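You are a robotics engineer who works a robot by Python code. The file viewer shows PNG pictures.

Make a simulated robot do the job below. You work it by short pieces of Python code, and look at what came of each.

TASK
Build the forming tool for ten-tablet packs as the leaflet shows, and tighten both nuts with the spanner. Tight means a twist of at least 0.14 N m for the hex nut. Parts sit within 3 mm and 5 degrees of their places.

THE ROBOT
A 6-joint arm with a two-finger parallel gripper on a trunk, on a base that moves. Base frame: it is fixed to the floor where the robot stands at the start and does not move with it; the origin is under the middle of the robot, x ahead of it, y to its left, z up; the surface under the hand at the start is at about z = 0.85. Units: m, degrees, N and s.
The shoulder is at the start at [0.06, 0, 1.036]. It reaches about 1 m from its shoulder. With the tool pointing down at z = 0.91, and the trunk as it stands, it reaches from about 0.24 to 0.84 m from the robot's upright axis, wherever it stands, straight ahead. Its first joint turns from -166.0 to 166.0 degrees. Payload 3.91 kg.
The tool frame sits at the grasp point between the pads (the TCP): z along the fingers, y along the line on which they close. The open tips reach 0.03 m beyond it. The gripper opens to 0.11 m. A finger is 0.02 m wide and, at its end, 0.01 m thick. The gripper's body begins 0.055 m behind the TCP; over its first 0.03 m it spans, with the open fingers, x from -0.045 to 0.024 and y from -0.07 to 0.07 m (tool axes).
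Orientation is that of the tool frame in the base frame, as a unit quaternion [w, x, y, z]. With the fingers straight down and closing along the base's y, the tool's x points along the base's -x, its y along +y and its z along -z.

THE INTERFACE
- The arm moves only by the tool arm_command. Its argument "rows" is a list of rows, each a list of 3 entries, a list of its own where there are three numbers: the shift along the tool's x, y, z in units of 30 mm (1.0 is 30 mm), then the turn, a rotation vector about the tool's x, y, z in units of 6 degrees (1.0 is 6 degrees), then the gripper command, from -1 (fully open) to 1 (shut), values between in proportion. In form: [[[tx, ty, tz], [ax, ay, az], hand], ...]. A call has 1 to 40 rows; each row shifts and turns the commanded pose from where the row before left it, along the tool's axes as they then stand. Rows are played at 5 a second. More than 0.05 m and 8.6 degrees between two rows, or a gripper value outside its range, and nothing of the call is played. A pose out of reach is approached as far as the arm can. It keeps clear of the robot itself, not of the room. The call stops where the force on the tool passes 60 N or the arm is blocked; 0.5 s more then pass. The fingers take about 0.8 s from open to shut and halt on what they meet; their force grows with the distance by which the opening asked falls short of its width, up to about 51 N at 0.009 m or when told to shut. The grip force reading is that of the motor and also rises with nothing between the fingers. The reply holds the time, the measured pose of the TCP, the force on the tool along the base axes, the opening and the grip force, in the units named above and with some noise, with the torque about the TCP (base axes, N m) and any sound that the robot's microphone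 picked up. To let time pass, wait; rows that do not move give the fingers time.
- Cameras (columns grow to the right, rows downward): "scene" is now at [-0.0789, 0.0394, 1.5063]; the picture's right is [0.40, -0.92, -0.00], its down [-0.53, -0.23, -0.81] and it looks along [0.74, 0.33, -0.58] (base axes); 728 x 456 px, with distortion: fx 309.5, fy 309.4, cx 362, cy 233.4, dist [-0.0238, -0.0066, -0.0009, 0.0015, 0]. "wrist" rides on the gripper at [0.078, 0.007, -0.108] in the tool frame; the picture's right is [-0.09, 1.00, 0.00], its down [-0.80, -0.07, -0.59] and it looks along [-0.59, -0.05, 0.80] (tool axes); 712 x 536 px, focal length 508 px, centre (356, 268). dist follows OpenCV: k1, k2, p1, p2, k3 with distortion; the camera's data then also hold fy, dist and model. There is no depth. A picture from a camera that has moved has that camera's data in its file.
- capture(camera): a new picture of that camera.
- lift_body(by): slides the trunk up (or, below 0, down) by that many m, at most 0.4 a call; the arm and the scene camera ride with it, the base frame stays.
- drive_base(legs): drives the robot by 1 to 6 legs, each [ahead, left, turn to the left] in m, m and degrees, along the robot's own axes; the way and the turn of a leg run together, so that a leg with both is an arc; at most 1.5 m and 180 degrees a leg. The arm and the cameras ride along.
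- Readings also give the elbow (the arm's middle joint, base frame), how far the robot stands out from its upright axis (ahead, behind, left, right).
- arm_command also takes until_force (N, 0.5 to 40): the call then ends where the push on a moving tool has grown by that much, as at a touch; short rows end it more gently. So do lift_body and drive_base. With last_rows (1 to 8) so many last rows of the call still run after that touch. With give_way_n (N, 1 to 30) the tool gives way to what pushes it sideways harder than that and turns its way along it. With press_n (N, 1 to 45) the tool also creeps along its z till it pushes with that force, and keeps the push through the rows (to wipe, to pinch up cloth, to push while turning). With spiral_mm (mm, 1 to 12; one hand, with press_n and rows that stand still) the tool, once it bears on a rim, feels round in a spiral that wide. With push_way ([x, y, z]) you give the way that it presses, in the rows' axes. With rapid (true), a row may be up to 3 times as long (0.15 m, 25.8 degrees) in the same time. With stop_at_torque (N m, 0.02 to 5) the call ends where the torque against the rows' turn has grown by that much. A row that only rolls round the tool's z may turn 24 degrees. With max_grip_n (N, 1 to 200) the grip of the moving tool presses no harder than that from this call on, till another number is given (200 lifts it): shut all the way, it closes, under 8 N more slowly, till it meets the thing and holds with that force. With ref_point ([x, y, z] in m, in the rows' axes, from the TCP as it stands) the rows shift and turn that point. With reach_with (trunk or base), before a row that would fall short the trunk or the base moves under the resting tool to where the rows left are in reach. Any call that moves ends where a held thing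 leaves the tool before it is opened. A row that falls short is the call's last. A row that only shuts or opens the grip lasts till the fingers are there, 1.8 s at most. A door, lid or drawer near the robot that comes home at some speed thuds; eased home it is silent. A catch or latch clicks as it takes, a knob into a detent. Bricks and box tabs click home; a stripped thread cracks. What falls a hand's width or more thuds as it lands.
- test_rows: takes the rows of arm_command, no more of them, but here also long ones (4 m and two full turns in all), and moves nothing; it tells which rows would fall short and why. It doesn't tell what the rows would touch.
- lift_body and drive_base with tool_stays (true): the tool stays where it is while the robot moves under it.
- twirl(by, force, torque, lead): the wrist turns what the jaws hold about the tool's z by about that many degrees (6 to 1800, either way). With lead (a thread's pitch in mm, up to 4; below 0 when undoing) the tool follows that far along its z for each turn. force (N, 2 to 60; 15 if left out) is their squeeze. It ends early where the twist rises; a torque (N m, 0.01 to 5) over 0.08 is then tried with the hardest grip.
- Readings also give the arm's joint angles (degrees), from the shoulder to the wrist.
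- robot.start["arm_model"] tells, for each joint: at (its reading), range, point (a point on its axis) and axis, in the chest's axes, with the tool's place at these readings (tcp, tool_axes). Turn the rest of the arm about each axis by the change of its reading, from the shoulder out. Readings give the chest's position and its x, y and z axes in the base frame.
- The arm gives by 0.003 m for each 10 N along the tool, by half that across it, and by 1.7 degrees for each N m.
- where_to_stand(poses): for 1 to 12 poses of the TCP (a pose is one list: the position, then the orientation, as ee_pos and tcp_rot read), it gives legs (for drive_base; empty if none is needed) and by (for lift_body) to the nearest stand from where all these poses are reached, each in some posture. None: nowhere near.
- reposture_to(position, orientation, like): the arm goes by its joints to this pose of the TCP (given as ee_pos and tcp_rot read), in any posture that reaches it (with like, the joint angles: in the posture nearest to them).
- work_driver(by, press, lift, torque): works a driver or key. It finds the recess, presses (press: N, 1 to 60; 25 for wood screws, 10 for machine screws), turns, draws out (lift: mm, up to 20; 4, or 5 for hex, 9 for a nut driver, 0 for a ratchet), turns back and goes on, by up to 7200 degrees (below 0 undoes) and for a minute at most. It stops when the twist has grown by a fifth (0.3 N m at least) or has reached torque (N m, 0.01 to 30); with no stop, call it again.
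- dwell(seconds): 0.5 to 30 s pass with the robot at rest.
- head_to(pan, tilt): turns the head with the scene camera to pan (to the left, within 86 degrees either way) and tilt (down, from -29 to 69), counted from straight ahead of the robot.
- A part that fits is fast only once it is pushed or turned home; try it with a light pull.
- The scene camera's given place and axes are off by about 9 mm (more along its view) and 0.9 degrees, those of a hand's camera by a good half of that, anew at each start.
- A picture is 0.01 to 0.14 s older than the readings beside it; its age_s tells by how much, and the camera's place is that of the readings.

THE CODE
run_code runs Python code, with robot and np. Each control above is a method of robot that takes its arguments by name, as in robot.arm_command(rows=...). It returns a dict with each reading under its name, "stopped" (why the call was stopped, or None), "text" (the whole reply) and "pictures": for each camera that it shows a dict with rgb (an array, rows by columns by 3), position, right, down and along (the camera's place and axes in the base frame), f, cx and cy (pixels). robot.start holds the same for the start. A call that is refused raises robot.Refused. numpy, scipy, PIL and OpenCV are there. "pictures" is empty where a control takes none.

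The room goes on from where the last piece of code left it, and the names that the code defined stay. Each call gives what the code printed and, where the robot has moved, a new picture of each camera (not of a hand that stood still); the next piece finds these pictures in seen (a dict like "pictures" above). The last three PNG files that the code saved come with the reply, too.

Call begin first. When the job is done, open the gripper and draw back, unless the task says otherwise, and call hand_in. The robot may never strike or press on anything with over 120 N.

Request:
begin()

```text
The code runs in /workdir/runs/start0.
time_s: 0.0
ee_pos: [0.5052, -0.0564, 1.1163]
tcp_rot: [0.0, 0.001, 1.0, 0.0]
force: [-0.8, 0.4, 0.0]
moment: [0.06, 0.03, -0.01]
opening: 0.1102
gripper_force: 0.1
joint angles: [-1.1, 20.7, 0.0, 83.0, 0.0, 76.3, 1.1]
elbow: [0.1676, 0.0046, 1.4569]
trunk travel left (down, up): [-0.451, 0.089]
robot x, y, heading: [-0.0005, 0.0011, -0.1]
stands out: [0.55, 0.28, 0.28, 0.28]
chest position: [0.0013, 0.0005, 1.0355]
chest axes: [[1.0, 0.0, -0.0008], [0.0, 1.0, 0.0], [0.0008, 0.0, 1.0]]
head pan, tilt: [23.7, 35.6]
at 0 s; pictures: scene, wrist
```

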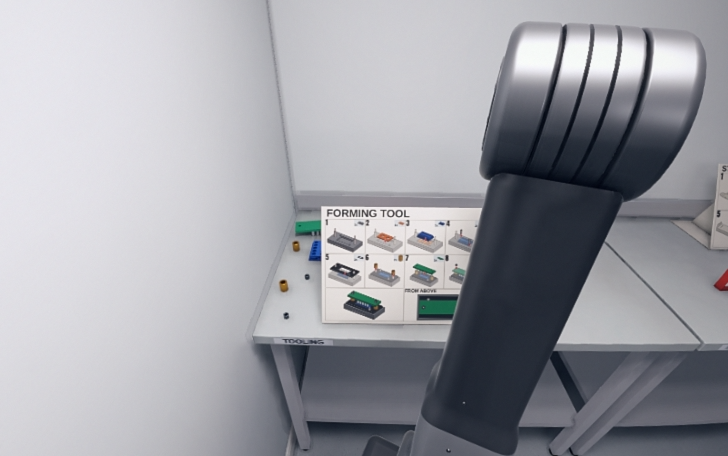

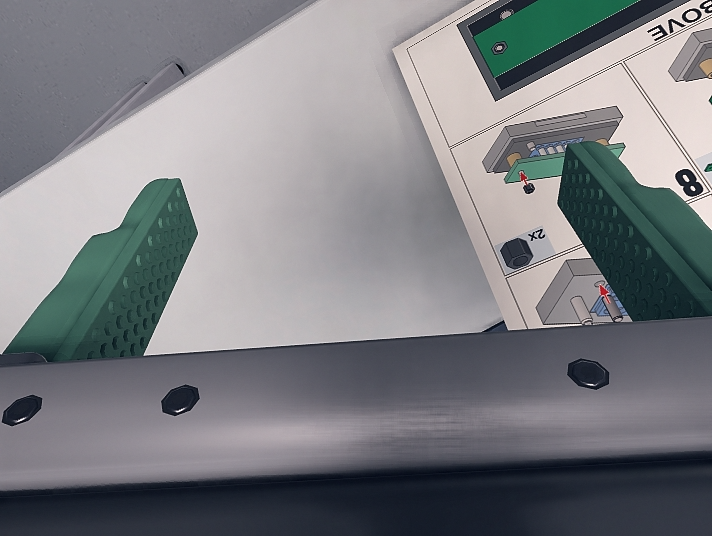

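```python
import numpy as np, cv2, json
from PIL import Image
for k,v in robot.start.items():
    if k!='pictures': print(k, v)
for k,p in robot.start['pictures'].items():
    print(k, {a:(b if a!='rgb' else b.shape) for a,b in p.items()})
print([m for m in dir(robot) if not m.startswith('_')])
```

```text
stopped None
text time_s: 0.0
ee_pos: [0.5052, -0.0564, 1.1163]
tcp_rot: [0.0, 0.001, 1.0, 0.0]
force: [-0.8, 0.4, 0.0]
moment: [0.06, 0.03, -0.01]
opening: 0.1102
gripper_force: 0.1
joint angles: [-1.1, 20.7, 0.0, 83.0, 0.0, 76.3, 1.1]
elbow: [0.1676, 0.0046, 1.4569]
trunk travel left (down, up): [-0.451, 0.089]
robot x, y, heading: [-0.0005, 0.0011, -0.1]
stands out: [0.55, 0.28, 0.28, 0.28]
chest position: [0.0013, 0.0005, 1.0355]
chest axes: [[1.0, 0.0, -0.0008], [0.0, 1.0, 0.0], [0.0008, 0.0, 1.0]]
head pan, tilt: [23.7, 35.6]
time_s 0.0
ee_pos [0.5052, -0.0564, 1.1163]
tcp_rot [0.0, 0.001, 1.0, 0.0]
force [-0.8, 0.4, 0.0]
moment [0.06, 0.03, -0.01]
opening 0.1102
gripper_force 0.1
joint angles [-1.1, 20.7, 0.0, 83.0, 0.0, 76.3, 1.1]
elbow [0.1676, 0.0046, 1.4569]
trunk travel left (down, up) [-0.451, 0.089]
robot x, y, heading [-0.0005, 0.0011, -0.1]
stands out [0.55, 0.28, 0.28, 0.28]
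chest position [0.0013, 0.0005, 1.0355]
chest axes [[1.0, 0.0, -0.0008], [0.0, 1.0, 0.0], [0.0008, 0.0, 1.0]]
head pan, tilt [23.7, 35.6]
arm_model {'at': [-1.08, 20.71, 0.0, 83.01, -0.01, 76.29, 1.08], 'range': [[-164.0, 164.0], [-84.0, 118.0], [0.0, 0.0], [2.0, 152.0], [-164.0, 164.0], [-115.0, 115.0], [-172.0, 172.0]], 'point': [[0.0593, 0.0, -0.1798], [0.0592, 0.0, 0.0002], [0.1047, 0.0009, 0.1209], [0.1641, 0.0021, 0.4202], [0.2642, 0.0039, 0.3443], [0.5033, -0.0567, 0.2865], [0.5033, -0.0567, 0.2165]], 'axis': [[0.0008, 0.0, -1.0], [-0.0189, 0.9998, -0.0001], [0.0, 0.0, 0.0], [-0.0189, 0.9998, -0.0001], [0.9715, 0.0183, -0.2363], [-0.0189, 0.9998, -0.0001], [0.0008, -0.0001, -1.0]], 'slides': [False, False, False, False, False, False, False], 'tcp': [0.5034, -0.0567, 0.0815], 'tool_axes': [[-1.0, -0.0001, -0.0008], [-0.0001, 1.0, -0.0001], [0.0008, -0.0001, -1.0]]}
scene {'position': array([-0.0789,  0.0394,  1.5063]), 'right': array([ 4.019e-01, -9.157e-01, -4.000e-04]), 'down': array([-0.5335, -0.2338, -0.8128]), 'along': array([ 0.7442,  0.3269, -0.5825]), 'f': 309.5, 'cx': 362.0, 'cy': 233.4, 'fy': 309.4, 'dist': array([-0.0238, -0.0066, -0.0009,  0.0015,  0.    ]), 'model': 'radial', 'age_s': 0.044, 'rgb': (456, 728, 3)}
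wrist {'position': array([ 0.4273, -0.0498,  1.2258]), 'right': array([8.720e-02, 9.962e-01, 2.000e-04]), 'down': array([ 0.8011, -0.0703,  0.5944]), 'along': array([ 0.5922, -0.0517, -0.8041]), 'f': 508.5, 'cx': 356.0, 'cy': 268.0, 'age_s': 0.015, 'rgb': (536, 712, 3)}
['Refused', 'start']
at 0 s; pictures: none, as the robot has not moved
```

```python
def save(img,name,scale=1):
    im=Image.fromarray(img)
    if scale!=1: im=im.resize((int(im.width*scale),int(im.height*scale)),Image.LANCZOS)
    im.save(name)
ims=[]
for pan,tilt in [(-25,30),(-70,30),(75,30)]:
    r=robot.head_to(pan=pan,tilt=tilt)
    p=robot.capture(camera='scene')['pictures']['scene']
    print(p['position'],p['along'])
    save(p['rgb'],f'look_{pan}.png',1.5)
```

```text
[-0.0767 -0.043   1.5161] [ 0.7853 -0.3658 -0.4994]
[-0.1342 -0.0956  1.5162] [ 0.2949 -0.8148 -0.499 ]
[-0.1426  0.0981  1.5162] [ 0.2233  0.8374 -0.4989]
at 6 s; pictures: scene, wrist, look_-25.png, look_-70.png, look_75.png
```

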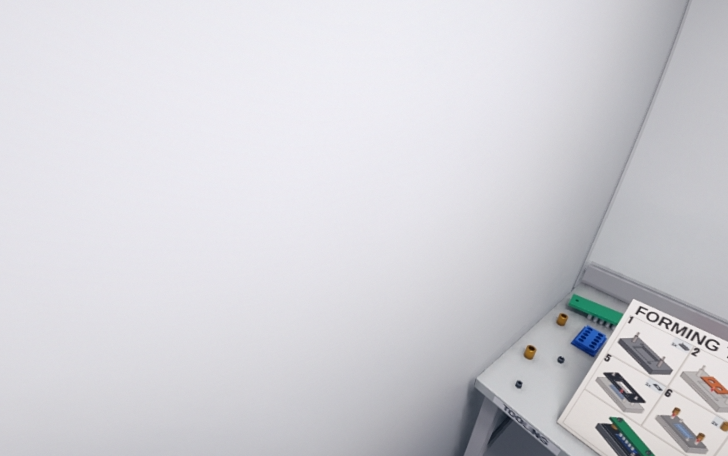

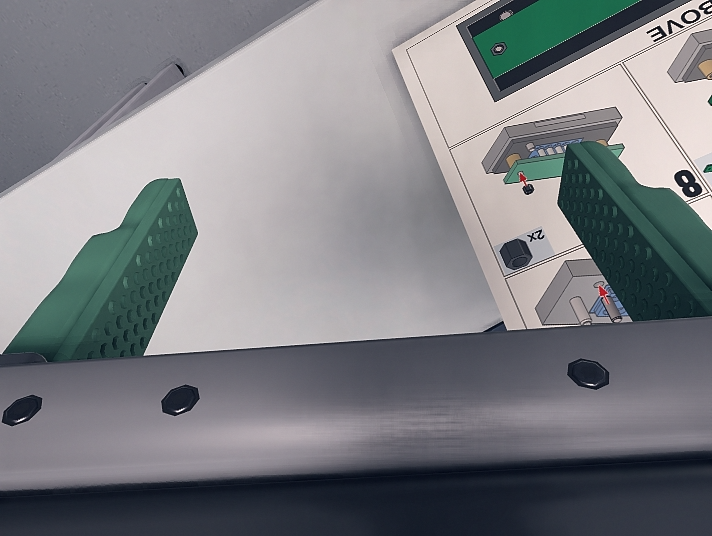

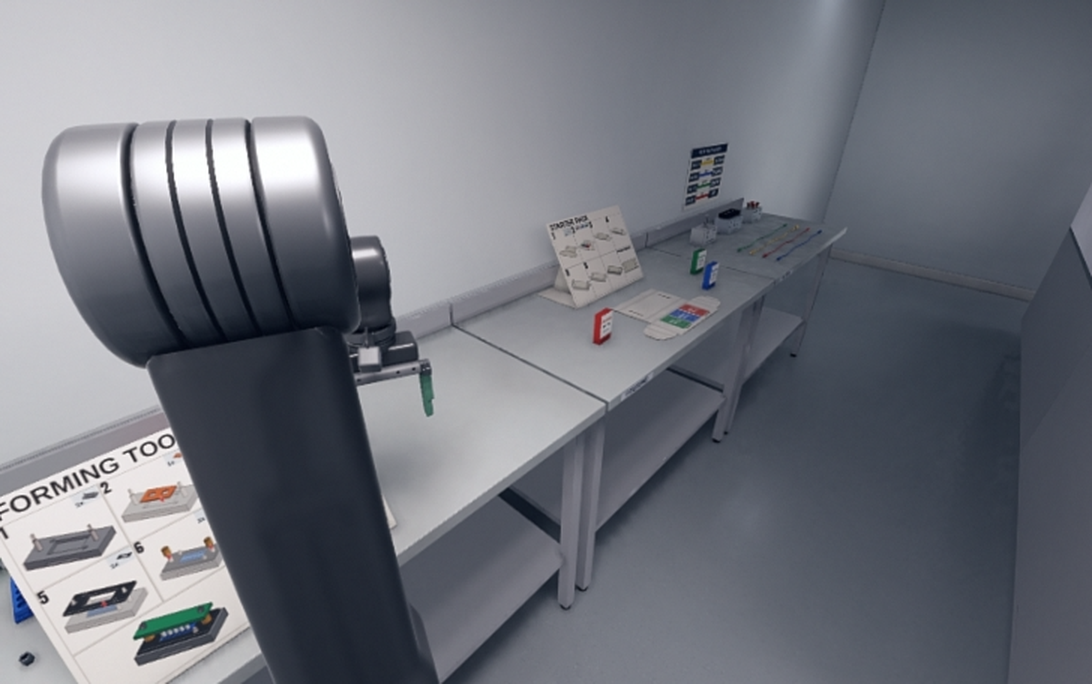

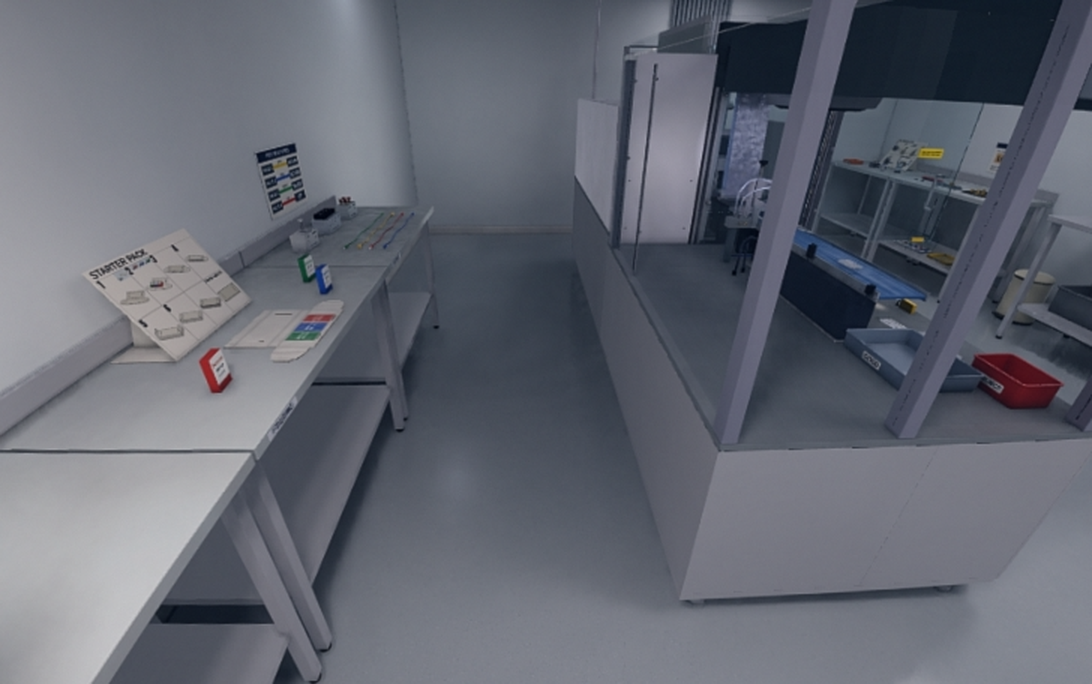

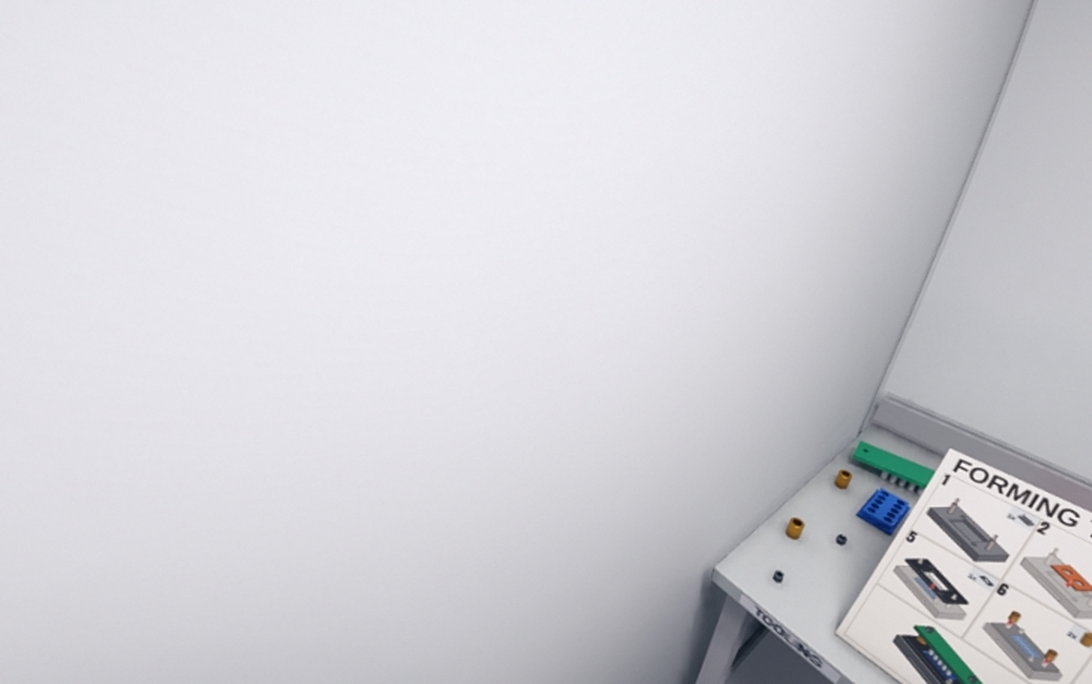

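```python
from scipy.spatial.transform import Rotation as Rot, Slerp
np.set_printoptions(precision=4,suppress=True,linewidth=160)
def ray(p,u,v):
    K=np.array([[p['f'],0,p['cx']],[0,p.get('fy',p['f']),p['cy']],[0,0,1.]])
    if 'dist' in p and p['dist'] is not None:
        x,y=cv2.undistortPoints(np.array([[[u,v]]],float),K,np.array(p['dist'],float))[0,0]
    else: x,y=(u-p['cx'])/p['f'],(v-p['cy'])/p['f']
    d=np.array(p['along'])+x*np.array(p['right'])+y*np.array(p['down'])
    return np.array(p['position'],float), d/np.linalg.norm(d)
def onz(p,u,v,z):
    o,d=ray(p,u,v); return o+d*(z-o[2])/d[2]
def proj(p,P):
    P=np.atleast_2d(P)-np.array(p['position'])
    c=np.stack([P@p['right'],P@p['down'],P@p['along']],1)
    K=np.array([[p['f'],0,p['cx']],[0,p.get('fy',p['f']),p['cy']],[0,0,1.]])
    d=np.array(p['dist'],float) if 'dist' in p and p['dist'] is not None else np.zeros(5)
    return cv2.projectPoints(c.astype(float),np.zeros(3),np.zeros(3),K,d)[0][:,0]
def tri(obs):
    A=np.zeros((3,3));b=np.zeros(3)
    for p,u,v in obs:
        o,d=ray(p,u,v); M=np.eye(3)-np.outer(d,d); A+=M;b+=M@o
    X=np.linalg.solve(A,b)
    return X,[np.round(proj(p,X)[0]-[u,v],1) for p,u,v in obs]
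p0=robot.start['pictures']['scene']
for n,(u,v) in dict(FL=(254,337),BL=(296,213),FR=(700,344),BR=(640,222),leafBL=(322,323),nut1=(286,317),sp1=(283,289),nut2=(307,278),sp2=(296,250),blue=(316,256),green=(305,232)).items():
    print(n,onz(p0,u,v,0.85))
w0=robot.start['pictures']['wrist']
print('leaf BR',onz(w0,392,48,0.85))
print('edge',onz(w0,0,196,0.85),onz(w0,318,0,0.85))
save(p0['rgb'][190:350,240:500],'crop.png',4)
```

```text
FL [0.2448 0.4762 0.85  ]
BL [0.7819 0.7072 0.85  ]
FR [ 0.6617 -0.5564  0.85  ]
BR [ 1.2654 -0.5591  0.85  ]
leafBL [0.3515 0.3423 0.85  ]
nut1 [0.3298 0.4394 0.85  ]
sp1 [0.4117 0.507  0.85  ]
nut2 [0.4795 0.4672 0.85  ]
sp2 [0.581 0.574 0.85 ]
blue [0.5809 0.4955 0.85  ]
green [0.6836 0.6028 0.85  ]
leaf BR [ 0.5165 -0.0324  0.85  ]
edge [ 0.604  -0.3625  0.85  ] [ 0.4823 -0.0798  0.85  ]
at 6 s; pictures: crop.png
```

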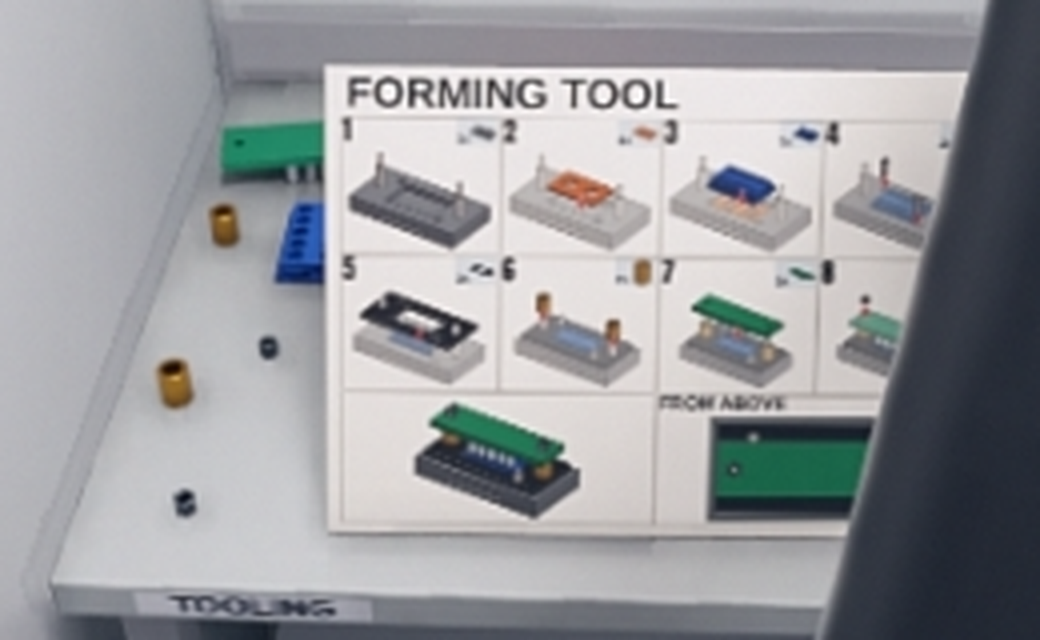

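```python
S={'r':robot.start,'grip':-1.0}
def q2R(q): return Rot.from_quat([q[1],q[2],q[3],q[0]]).as_matrix()
def R2q(R):
    q=Rot.from_matrix(R).as_quat(); return [float(q[3]),float(q[0]),float(q[1]),float(q[2])]
def upd(r):
    if r.get('ee_pos') is not None: S['r']=r
    return r
def pose():
    r=S['r']; return np.array(r['ee_pos'],float), q2R(r['tcp_rot'])
def Rz(a): return Rot.from_euler('z',a,degrees=True).as_matrix()
def Rx(a): return Rot.from_euler('x',a,degrees=True).as_matrix()
def Ry(a): return Rot.from_euler('y',a,degrees=True).as_matrix()
RD=np.diag([-1.,1,-1])
def down(yaw,pitch=0,roll=0):
    # yaw about base z; pitch>0 leans the fingers toward the tool's +x
    return Rz(yaw)@RD@Ry(pitch)@Rx(roll)
def g_of(w): return float(np.clip(1-2*w/0.11,-1,1))
def mkrows(p0,R0,p1,R1,grip,step=0.03,astep=6.0,nmin=1):
    rv=Rot.from_matrix(R0.T@R1).as_rotvec()
    n=max(nmin,int(np.ceil(np.linalg.norm(p1-p0)/step-1e-9)),int(np.ceil(np.degrees(np.linalg.norm(rv))/astep-1e-9)))
    rows=[];R=R0.copy();dR=Rot.from_rotvec(rv/n).as_matrix()
    for i in range(n):
        t=R.T@((p1-p0)/n)
        rows.append([[float(x) for x in t/0.03],[float(x) for x in np.degrees(rv/n)/6],float(grip)])
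        R=R@dR
    return rows
def brief(r):
    print('t',r.get('time_s'),'pos',r.get('ee_pos'),'q',r.get('tcp_rot'),'F',r.get('force'),'M',r.get('moment'),'open',r.get('opening'),'gf',r.get('gripper_force'),'stop',r.get('stopped'))
def go(p1=None,R1=None,grip=None,step=0.03,astep=6.0,v=True,nmin=1,**kw):
    p0,R0=pose()
    p1=p0 if p1 is None else np.array(p1,float); R1=R0 if R1 is None else R1
    if grip is not None: S['grip']=grip
    rows=mkrows(p0,R0,p1,R1,S['grip'],step,astep,nmin)
    for i in range(0,len(rows),40):
        r=upd(robot.arm_command(rows=rows[i:i+40],**kw))
        if r['stopped']: break
    if v: brief(r)
    return r
def test(p1,R1):
    p0,R0=pose()
    rows=mkrows(p0,R0,np.array(p1,float),R1,S['grip'],0.05,8)
    return robot.test_rows(rows=rows[:40])['text']
def cap(c): return robot.capture(camera=c)['pictures'][c]
upd(robot.head_to(pan=23,tilt=35))
r=go([0.50,-0.15,1.25],down(0))
print(r['text'])
```

```text
t 9.6 pos [0.5019, -0.1502, 1.2517] q [-0.001, 0.001, 1.0, 0.0] F [0.2, -0.6, 0.7] M [0.01, -0.06, -0.02] open 0.1102 gf 0.0 stop None
time_s: 9.6
ee_pos: [0.5019, -0.1502, 1.2517]
tcp_rot: [-0.001, 0.001, 1.0, 0.0]
force: [0.2, -0.6, 0.7]
moment: [0.01, -0.06, -0.02]
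opening: 0.1102
gripper_force: 0.0
joint angles: [10.7, 19.7, 0.0, 62.6, 0.0, 97.8, -10.7]
elbow: [0.1532, -0.0156, 1.4556]
joints allow a turn about the tool's z of: [180.0, -160.0]
trunk travel left (down, up): [-0.451, 0.089]
robot x, y, heading: [-0.0005, 0.0011, -0.1]
stands out: [0.554, 0.28, 0.28, 0.28]
chest position: [0.0013, 0.0002, 1.0355]
chest axes: [[1.0, 0.0, -0.0008], [0.0, 1.0, 0.0003], [0.0008, -0.0003, 1.0]]
head pan, tilt: [23.0, 34.9]
at 10 s; pictures: scene, wrist
```

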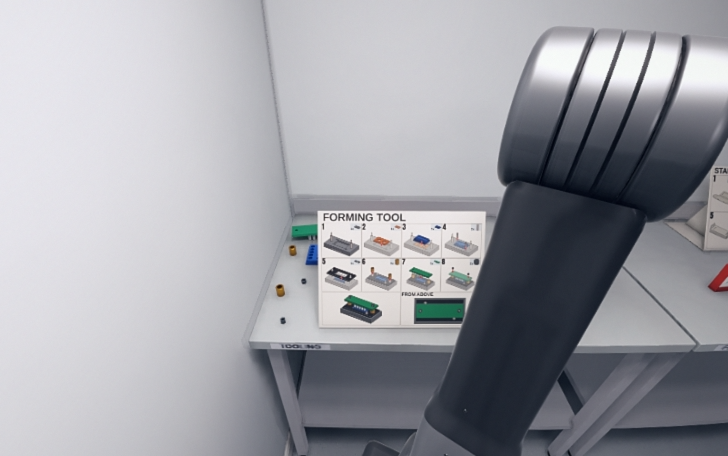

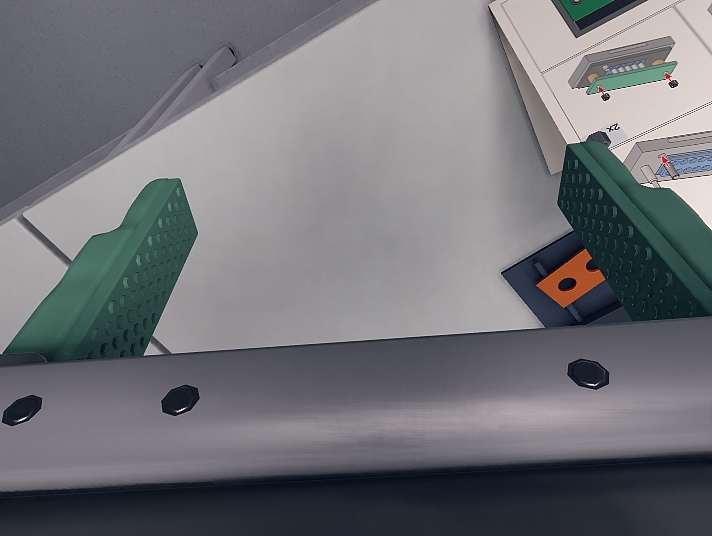

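```python
YT=22.0
def T(u,v,z): return Rz(YT)@np.array([u,v,z],float)
def Ti(P): return Rz(-YT)@np.array(P,float)
print(test(T(0.66,-0.05,1.28),down(YT,20)))
r=go(T(0.60,-0.2,1.30),down(YT,0))
r=go(T(0.66,-0.05,1.28),down(YT,15))
print(r['text'])
```

```text
would fall short: row 5, 6, 7, 8 (row 5: joint 5 at its end (1 is at the shoulder); short by 0.019 m and 2.0 degrees; no clear posture reaches the last pose from here; it does with the base 0.318 m ahead and 0.318 to the left; it does with the tool turned by [11.0, -28.0, 0.0] degrees about the base axes; with reach_with the robot looks for a place from which the rows are in reach)
t 11.7 pos [0.6304, 0.0396, 1.2986] q [0.001, -0.193, 0.981, -0.003] F [-0.6, 0.1, -0.4] M [-0.01, 0.0, -0.01] open 0.1102 gf 0.1 stop None
t 13.1 pos [0.6297, 0.0665, 1.296] q [-0.018, -0.193, 0.981, -0.004] F [0.0, 0.3, -0.1] M [-0.02, 0.0, -0.03] open 0.1102 gf 0.1 stop None
time_s: 13.1
ee_pos: [0.6297, 0.0665, 1.296]
tcp_rot: [-0.018, -0.193, 0.981, -0.004]
force: [0.0, 0.3, -0.1]
moment: [-0.02, 0.0, -0.03]
opening: 0.1102
gripper_force: 0.1
joint angles: [-13.3, 37.8, 0.0, 29.2, -0.5, 115.0, -9.1]
elbow: [0.279, 0.0524, 1.4052]
out of reach, approached as far as the arm can: row 2 (row 2: joint 5 at its end (1 is at the shoulder); short by 0.026 m and 3.0 degrees)
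joints allow a turn about the tool's z of: [180.0, -160.0]
trunk travel left (down, up): [-0.451, 0.089]
robot x, y, heading: [-0.0005, 0.0011, -0.1]
stands out: [0.682, 0.28, 0.28, 0.28]
chest position: [0.0006, 0.0012, 1.0359]
chest axes: [[1.0, 0.0, -0.0014], [0.0, 1.0, -0.0004], [0.0014, 0.0004, 1.0]]
head pan, tilt: [23.0, 34.9]
at 13 s; pictures: scene, wrist
```

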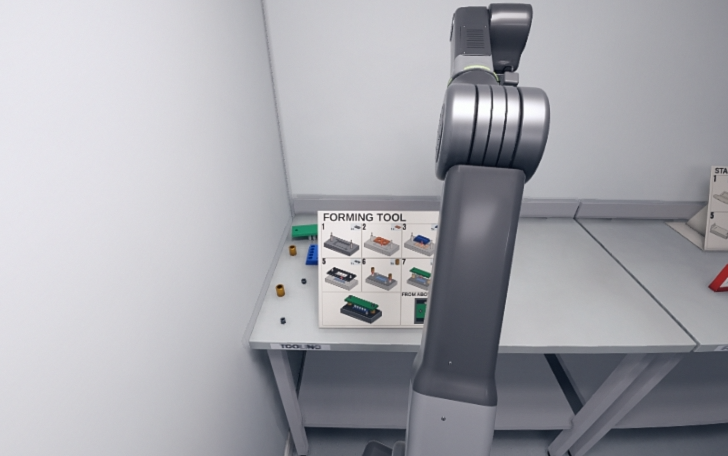

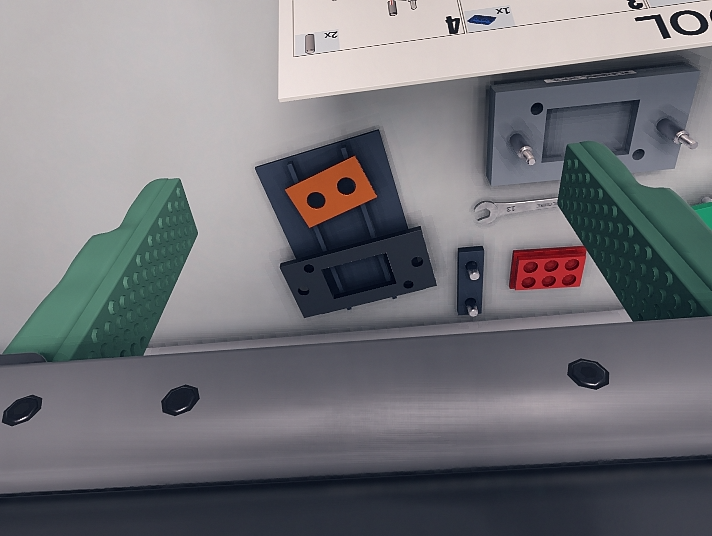

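```python
P={}
P['a']=seen['wrist']
def up(p,name,scale=2,crop=None):
    img=p['rgb']
    if crop: img=img[crop[1]:crop[3],crop[0]:crop[2]]
    save(np.ascontiguousarray(img[::-1,::-1]),name,scale)
r=upd(robot.lift_body(by=0.08)); brief(r)
r=go(T(0.61,0.06,1.30),down(YT,0))
P['b']=cap('wrist')
up(P['b'],'b.png',2,(0,0,712,370))
print(r['text'])
```

```text
t 14.6 pos [0.6294, 0.0658, 1.3747] q [-0.019, -0.193, 0.981, -0.004] F [-0.2, 0.3, 0.0] M [0.0, 0.0, 0.0] open 0.1102 gf 0.1 stop None
t 17.0 pos [0.5444, 0.2852, 1.2986] q [0.001, -0.19, 0.982, -0.003] F [0.1, 1.0, -0.2] M [0.02, -0.04, -0.02] open 0.1102 gf 0.1 stop None
time_s: 17.0
ee_pos: [0.5444, 0.2852, 1.2986]
tcp_rot: [0.001, -0.19, 0.982, -0.003]
force: [0.1, 1.0, -0.2]
moment: [0.02, -0.04, -0.02]
opening: 0.1102
gripper_force: 0.1
joint angles: [-37.1, 33.2, 0.0, 48.5, -0.2, 98.4, 15.1]
elbow: [0.2125, 0.1175, 1.4991]
joints allow a turn about the tool's z of: [150.0, -180.0]
trunk travel left (down, up): [-0.531, 0.009]
robot x, y, heading: [-0.0005, 0.0011, -0.1]
stands out: [0.595, 0.28, 0.388, 0.28]
chest position: [0.0017, 0.0001, 1.1146]
chest axes: [[1.0, 0.0, -0.001], [0.0, 1.0, -0.001], [0.001, 0.001, 1.0]]
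head pan, tilt: [23.0, 34.9]
at 17 s; pictures: scene, wrist, b.png
```

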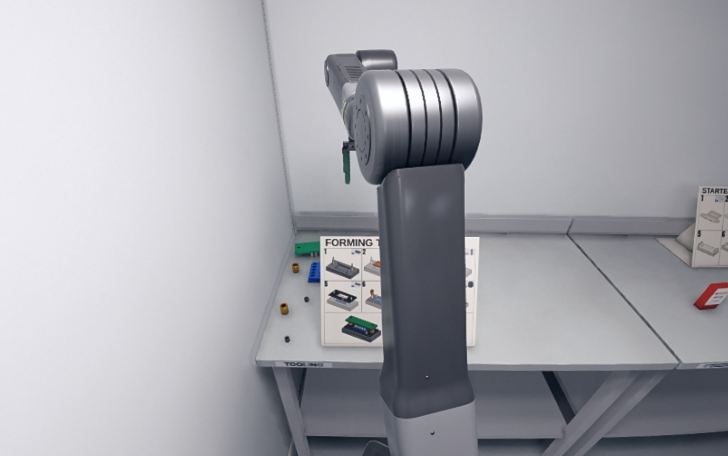

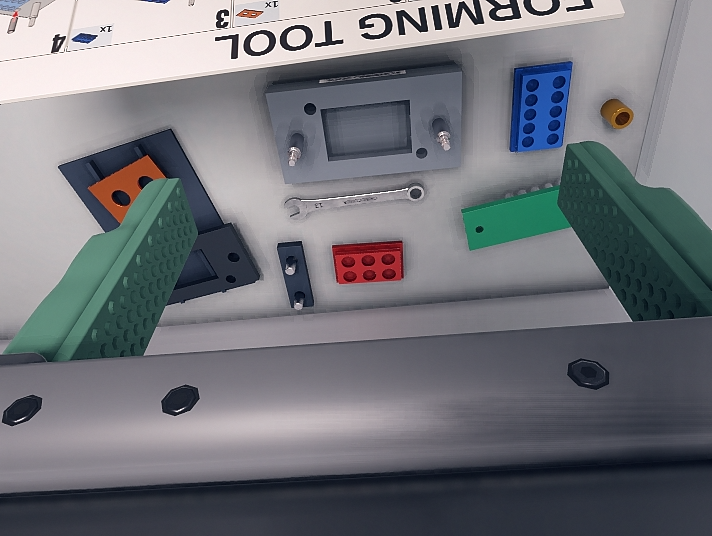

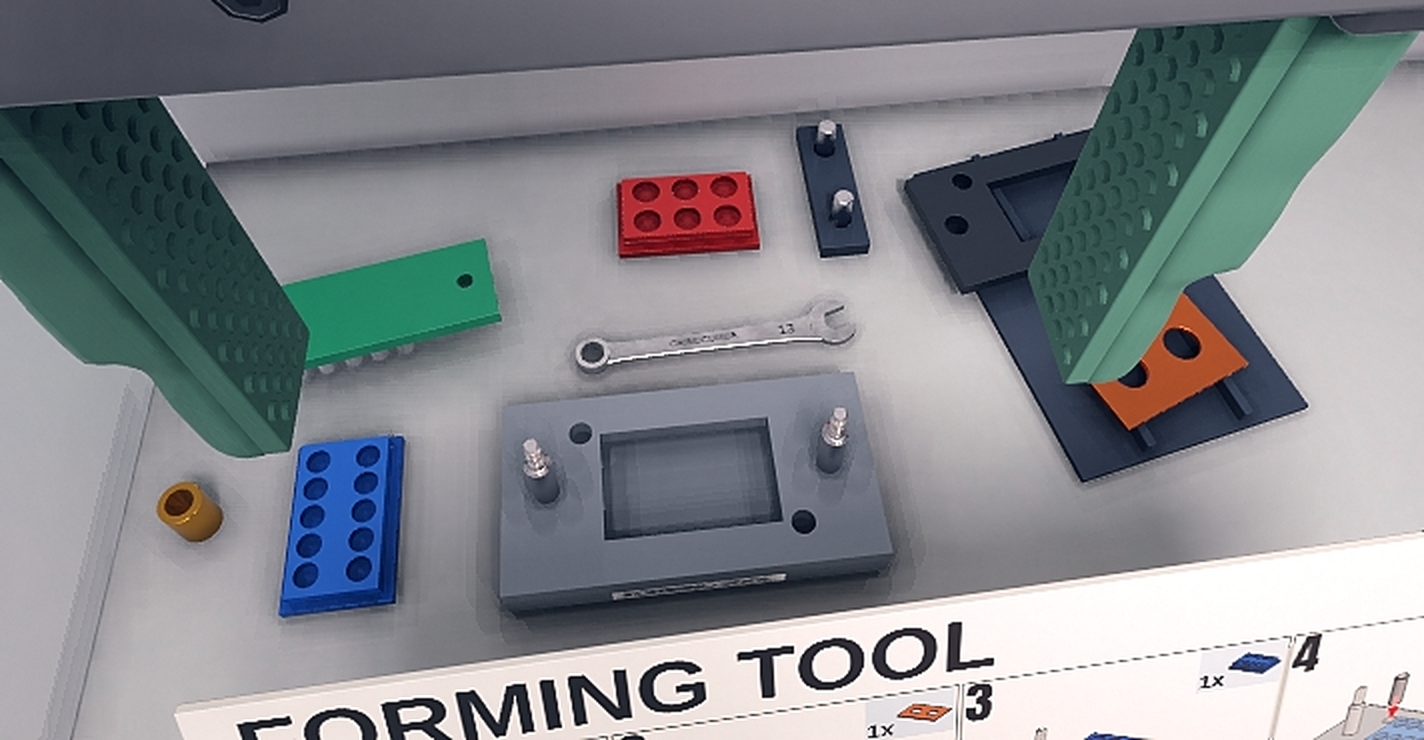

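```python
def camtool(p,r):
    pos=np.array(r['ee_pos']);R=q2R(r['tcp_rot'])
    return R.T@(p['position']-pos), R.T@np.stack([p['right'],p['down'],p['along']],1)
CT,CR=camtool(robot.start['pictures']['wrist'],robot.start); print(CT,CR)
def lookpos(target,R,dist,uv=(375,170)):
    d=np.array([(uv[0]-356)/508.5,(uv[1]-268)/508.5,1]);d/=np.linalg.norm(d)
    return np.array(target)-R@(CR@d*dist+CT)
Xs,e=tri([(P['a'],279,100),(P['b'],0,106)]) if False else (None,None)
for v in (0.08,-0.12):
  for pit in (-20,-30):
    R=down(YT,pit); p=lookpos(T(0.54,v,1.02),R,0.30)
    print(v,pit,Ti(p),test(p,R))
```

```text
[ 0.0779  0.0064 -0.1095] [[-0.0852 -0.8012 -0.5923]
 [ 0.9964 -0.0687 -0.0505]
 [-0.0002 -0.5944  0.8041]]
0.08 -20 [0.4362 0.0736 1.1535] every row is in reach
0.08 -30 [0.4146 0.0736 1.1334] every row is in reach
-0.12 -20 [ 0.4362 -0.1264  1.1535] every row is in reach
-0.12 -30 [ 0.4146 -0.1264  1.1334] every row is in reach
at 17 s; pictures: scene, wrist
```

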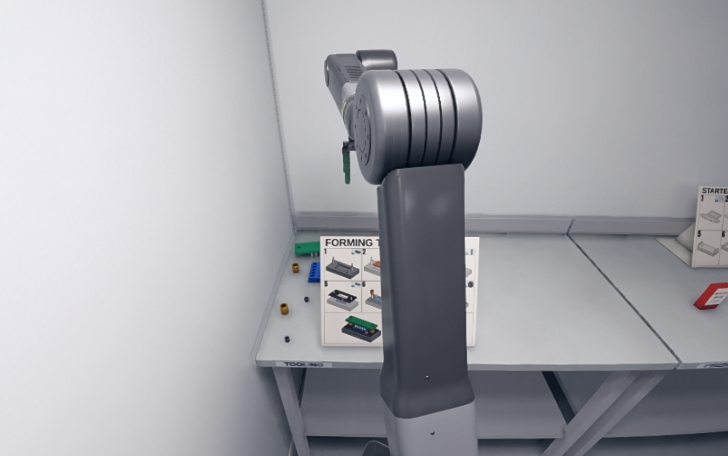

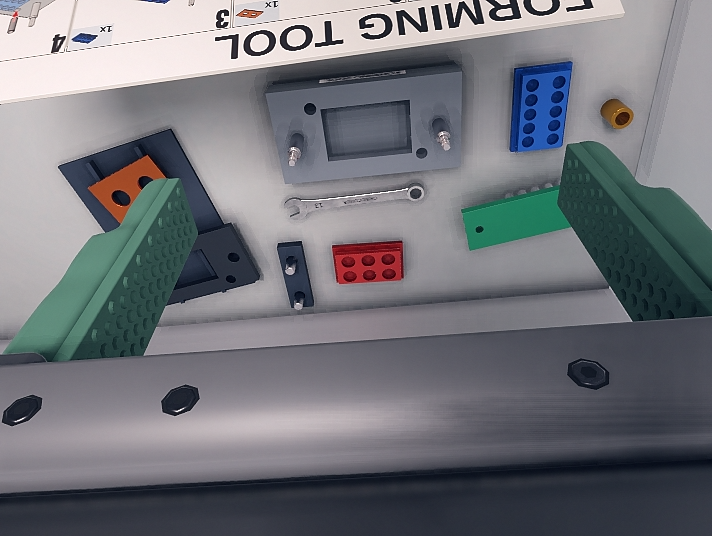

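```python
R=down(YT,-30)
go(T(0.43,0.074,1.28),down(YT,-15))
for i,v in enumerate((0.08,-0.12)):
    p=lookpos(T(0.54,v,1.02),R,0.30)
    go(p,R)
    P[f'L{i}']=cap('wrist'); up(P[f'L{i}'],f'L{i}.png',2,(0,0,712,370))
```

```text
t 19.5 pos [0.3714, 0.2283, 1.2824] q [0.128, -0.189, 0.973, 0.026] F [-0.4, 0.3, 0.3] M [-0.01, -0.02, 0.0] open 0.1102 gf 0.1 stop None
t 20.9 pos [0.355, 0.2247, 1.1328] q [0.255, -0.186, 0.948, 0.05] F [0.5, -0.2, -0.7] M [0.0, -0.01, 0.0] open 0.1102 gf 0.2 stop None
t 23.2 pos [0.4318, 0.038, 1.1316] q [0.254, -0.183, 0.948, 0.049] F [-0.8, 0.1, -0.5] M [0.01, 0.0, 0.03] open 0.1102 gf 0.1 stop None
at 23 s; pictures: scene, wrist, L0.png, L1.png
```

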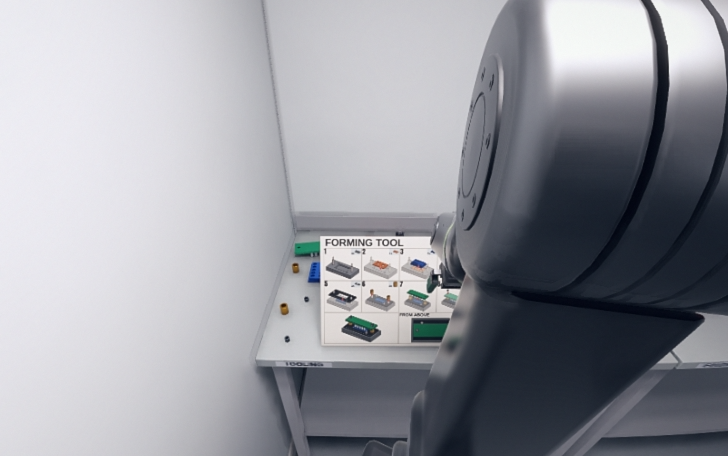

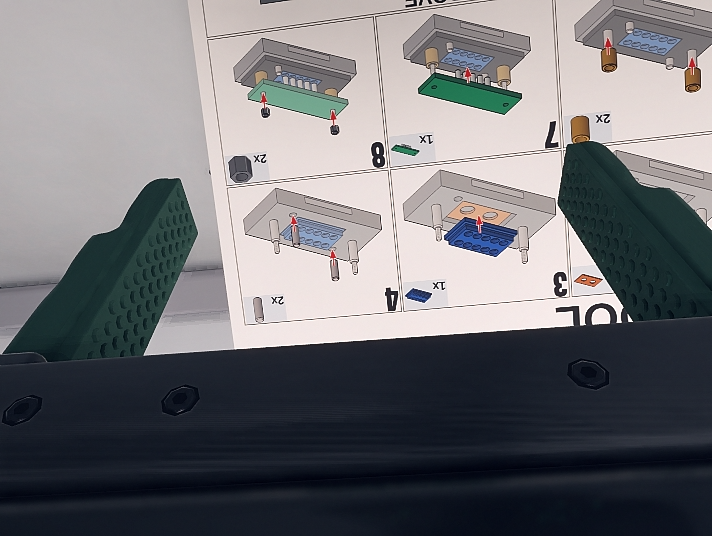

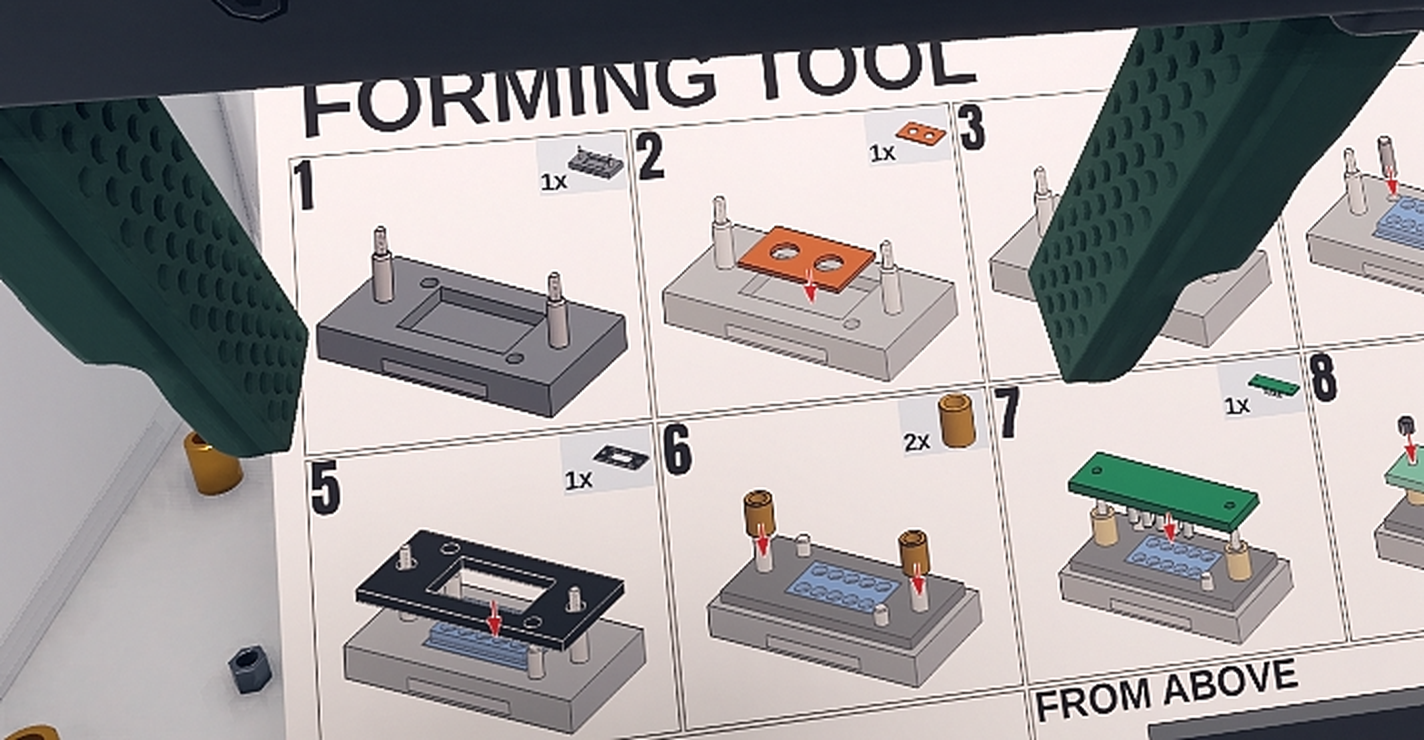

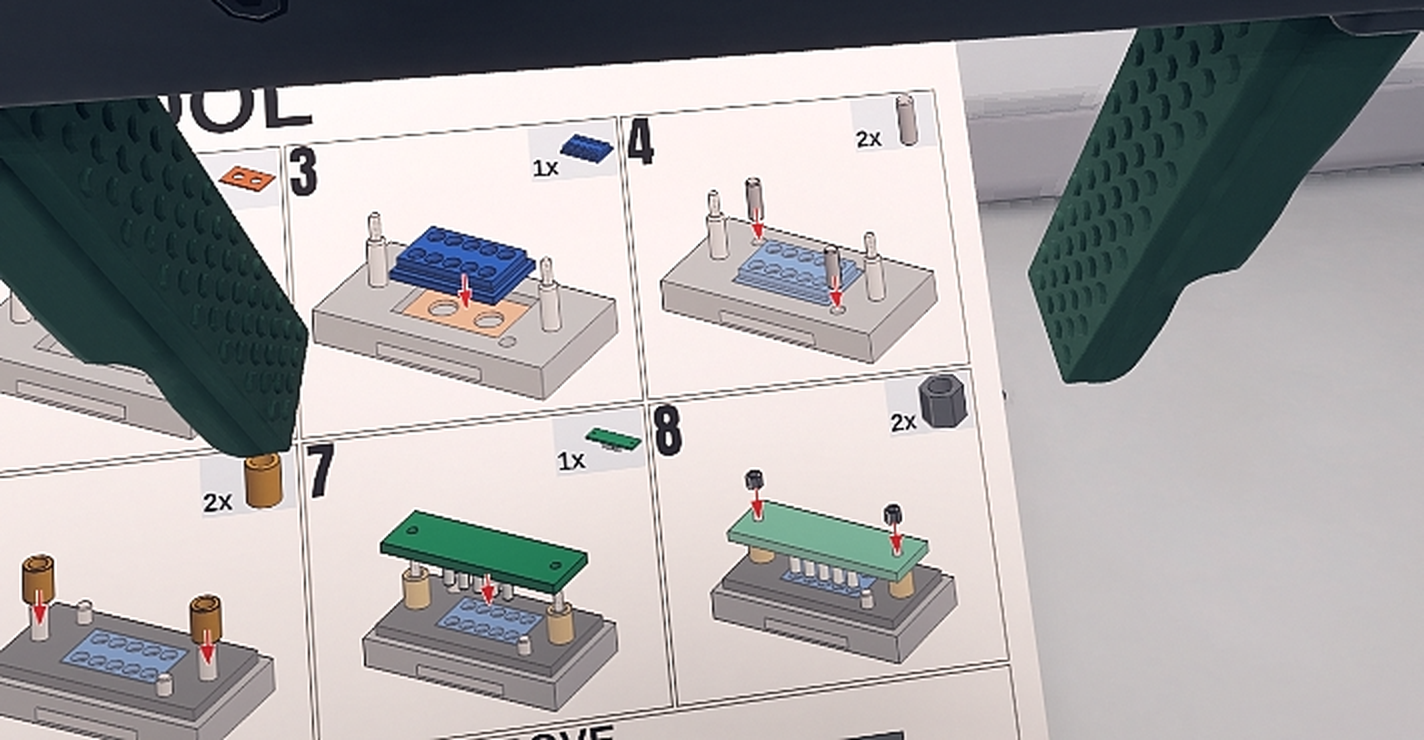

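```python
R=down(YT,-20)
for i,v in enumerate((-0.12,0.08)):
    p=lookpos(T(0.485,v,0.92),R,0.28); print(Ti(p))
    go(p,R)
    P[f'L{i+2}']=cap('wrist'); up(P[f'L{i+2}'],f'L{i+2}.png',2,(0,0,712,370))
```

```text
[ 0.3955 -0.1264  1.0395]
t 25.0 pos [0.4147, 0.0285, 1.0384] q [0.17, -0.186, 0.967, 0.035] F [-0.7, 0.2, -0.1] M [0.02, 0.01, 0.0] open 0.1102 gf 0.0 stop None
[0.3955 0.0736 1.0395]
t 27.5 pos [0.3375, 0.2182, 1.042] q [0.17, -0.191, 0.966, 0.033] F [-1.0, 0.2, 0.6] M [0.0, 0.01, 0.0] open 0.1102 gf 0.0 stop None
at 28 s; pictures: scene, wrist, L2.png, L3.png
```

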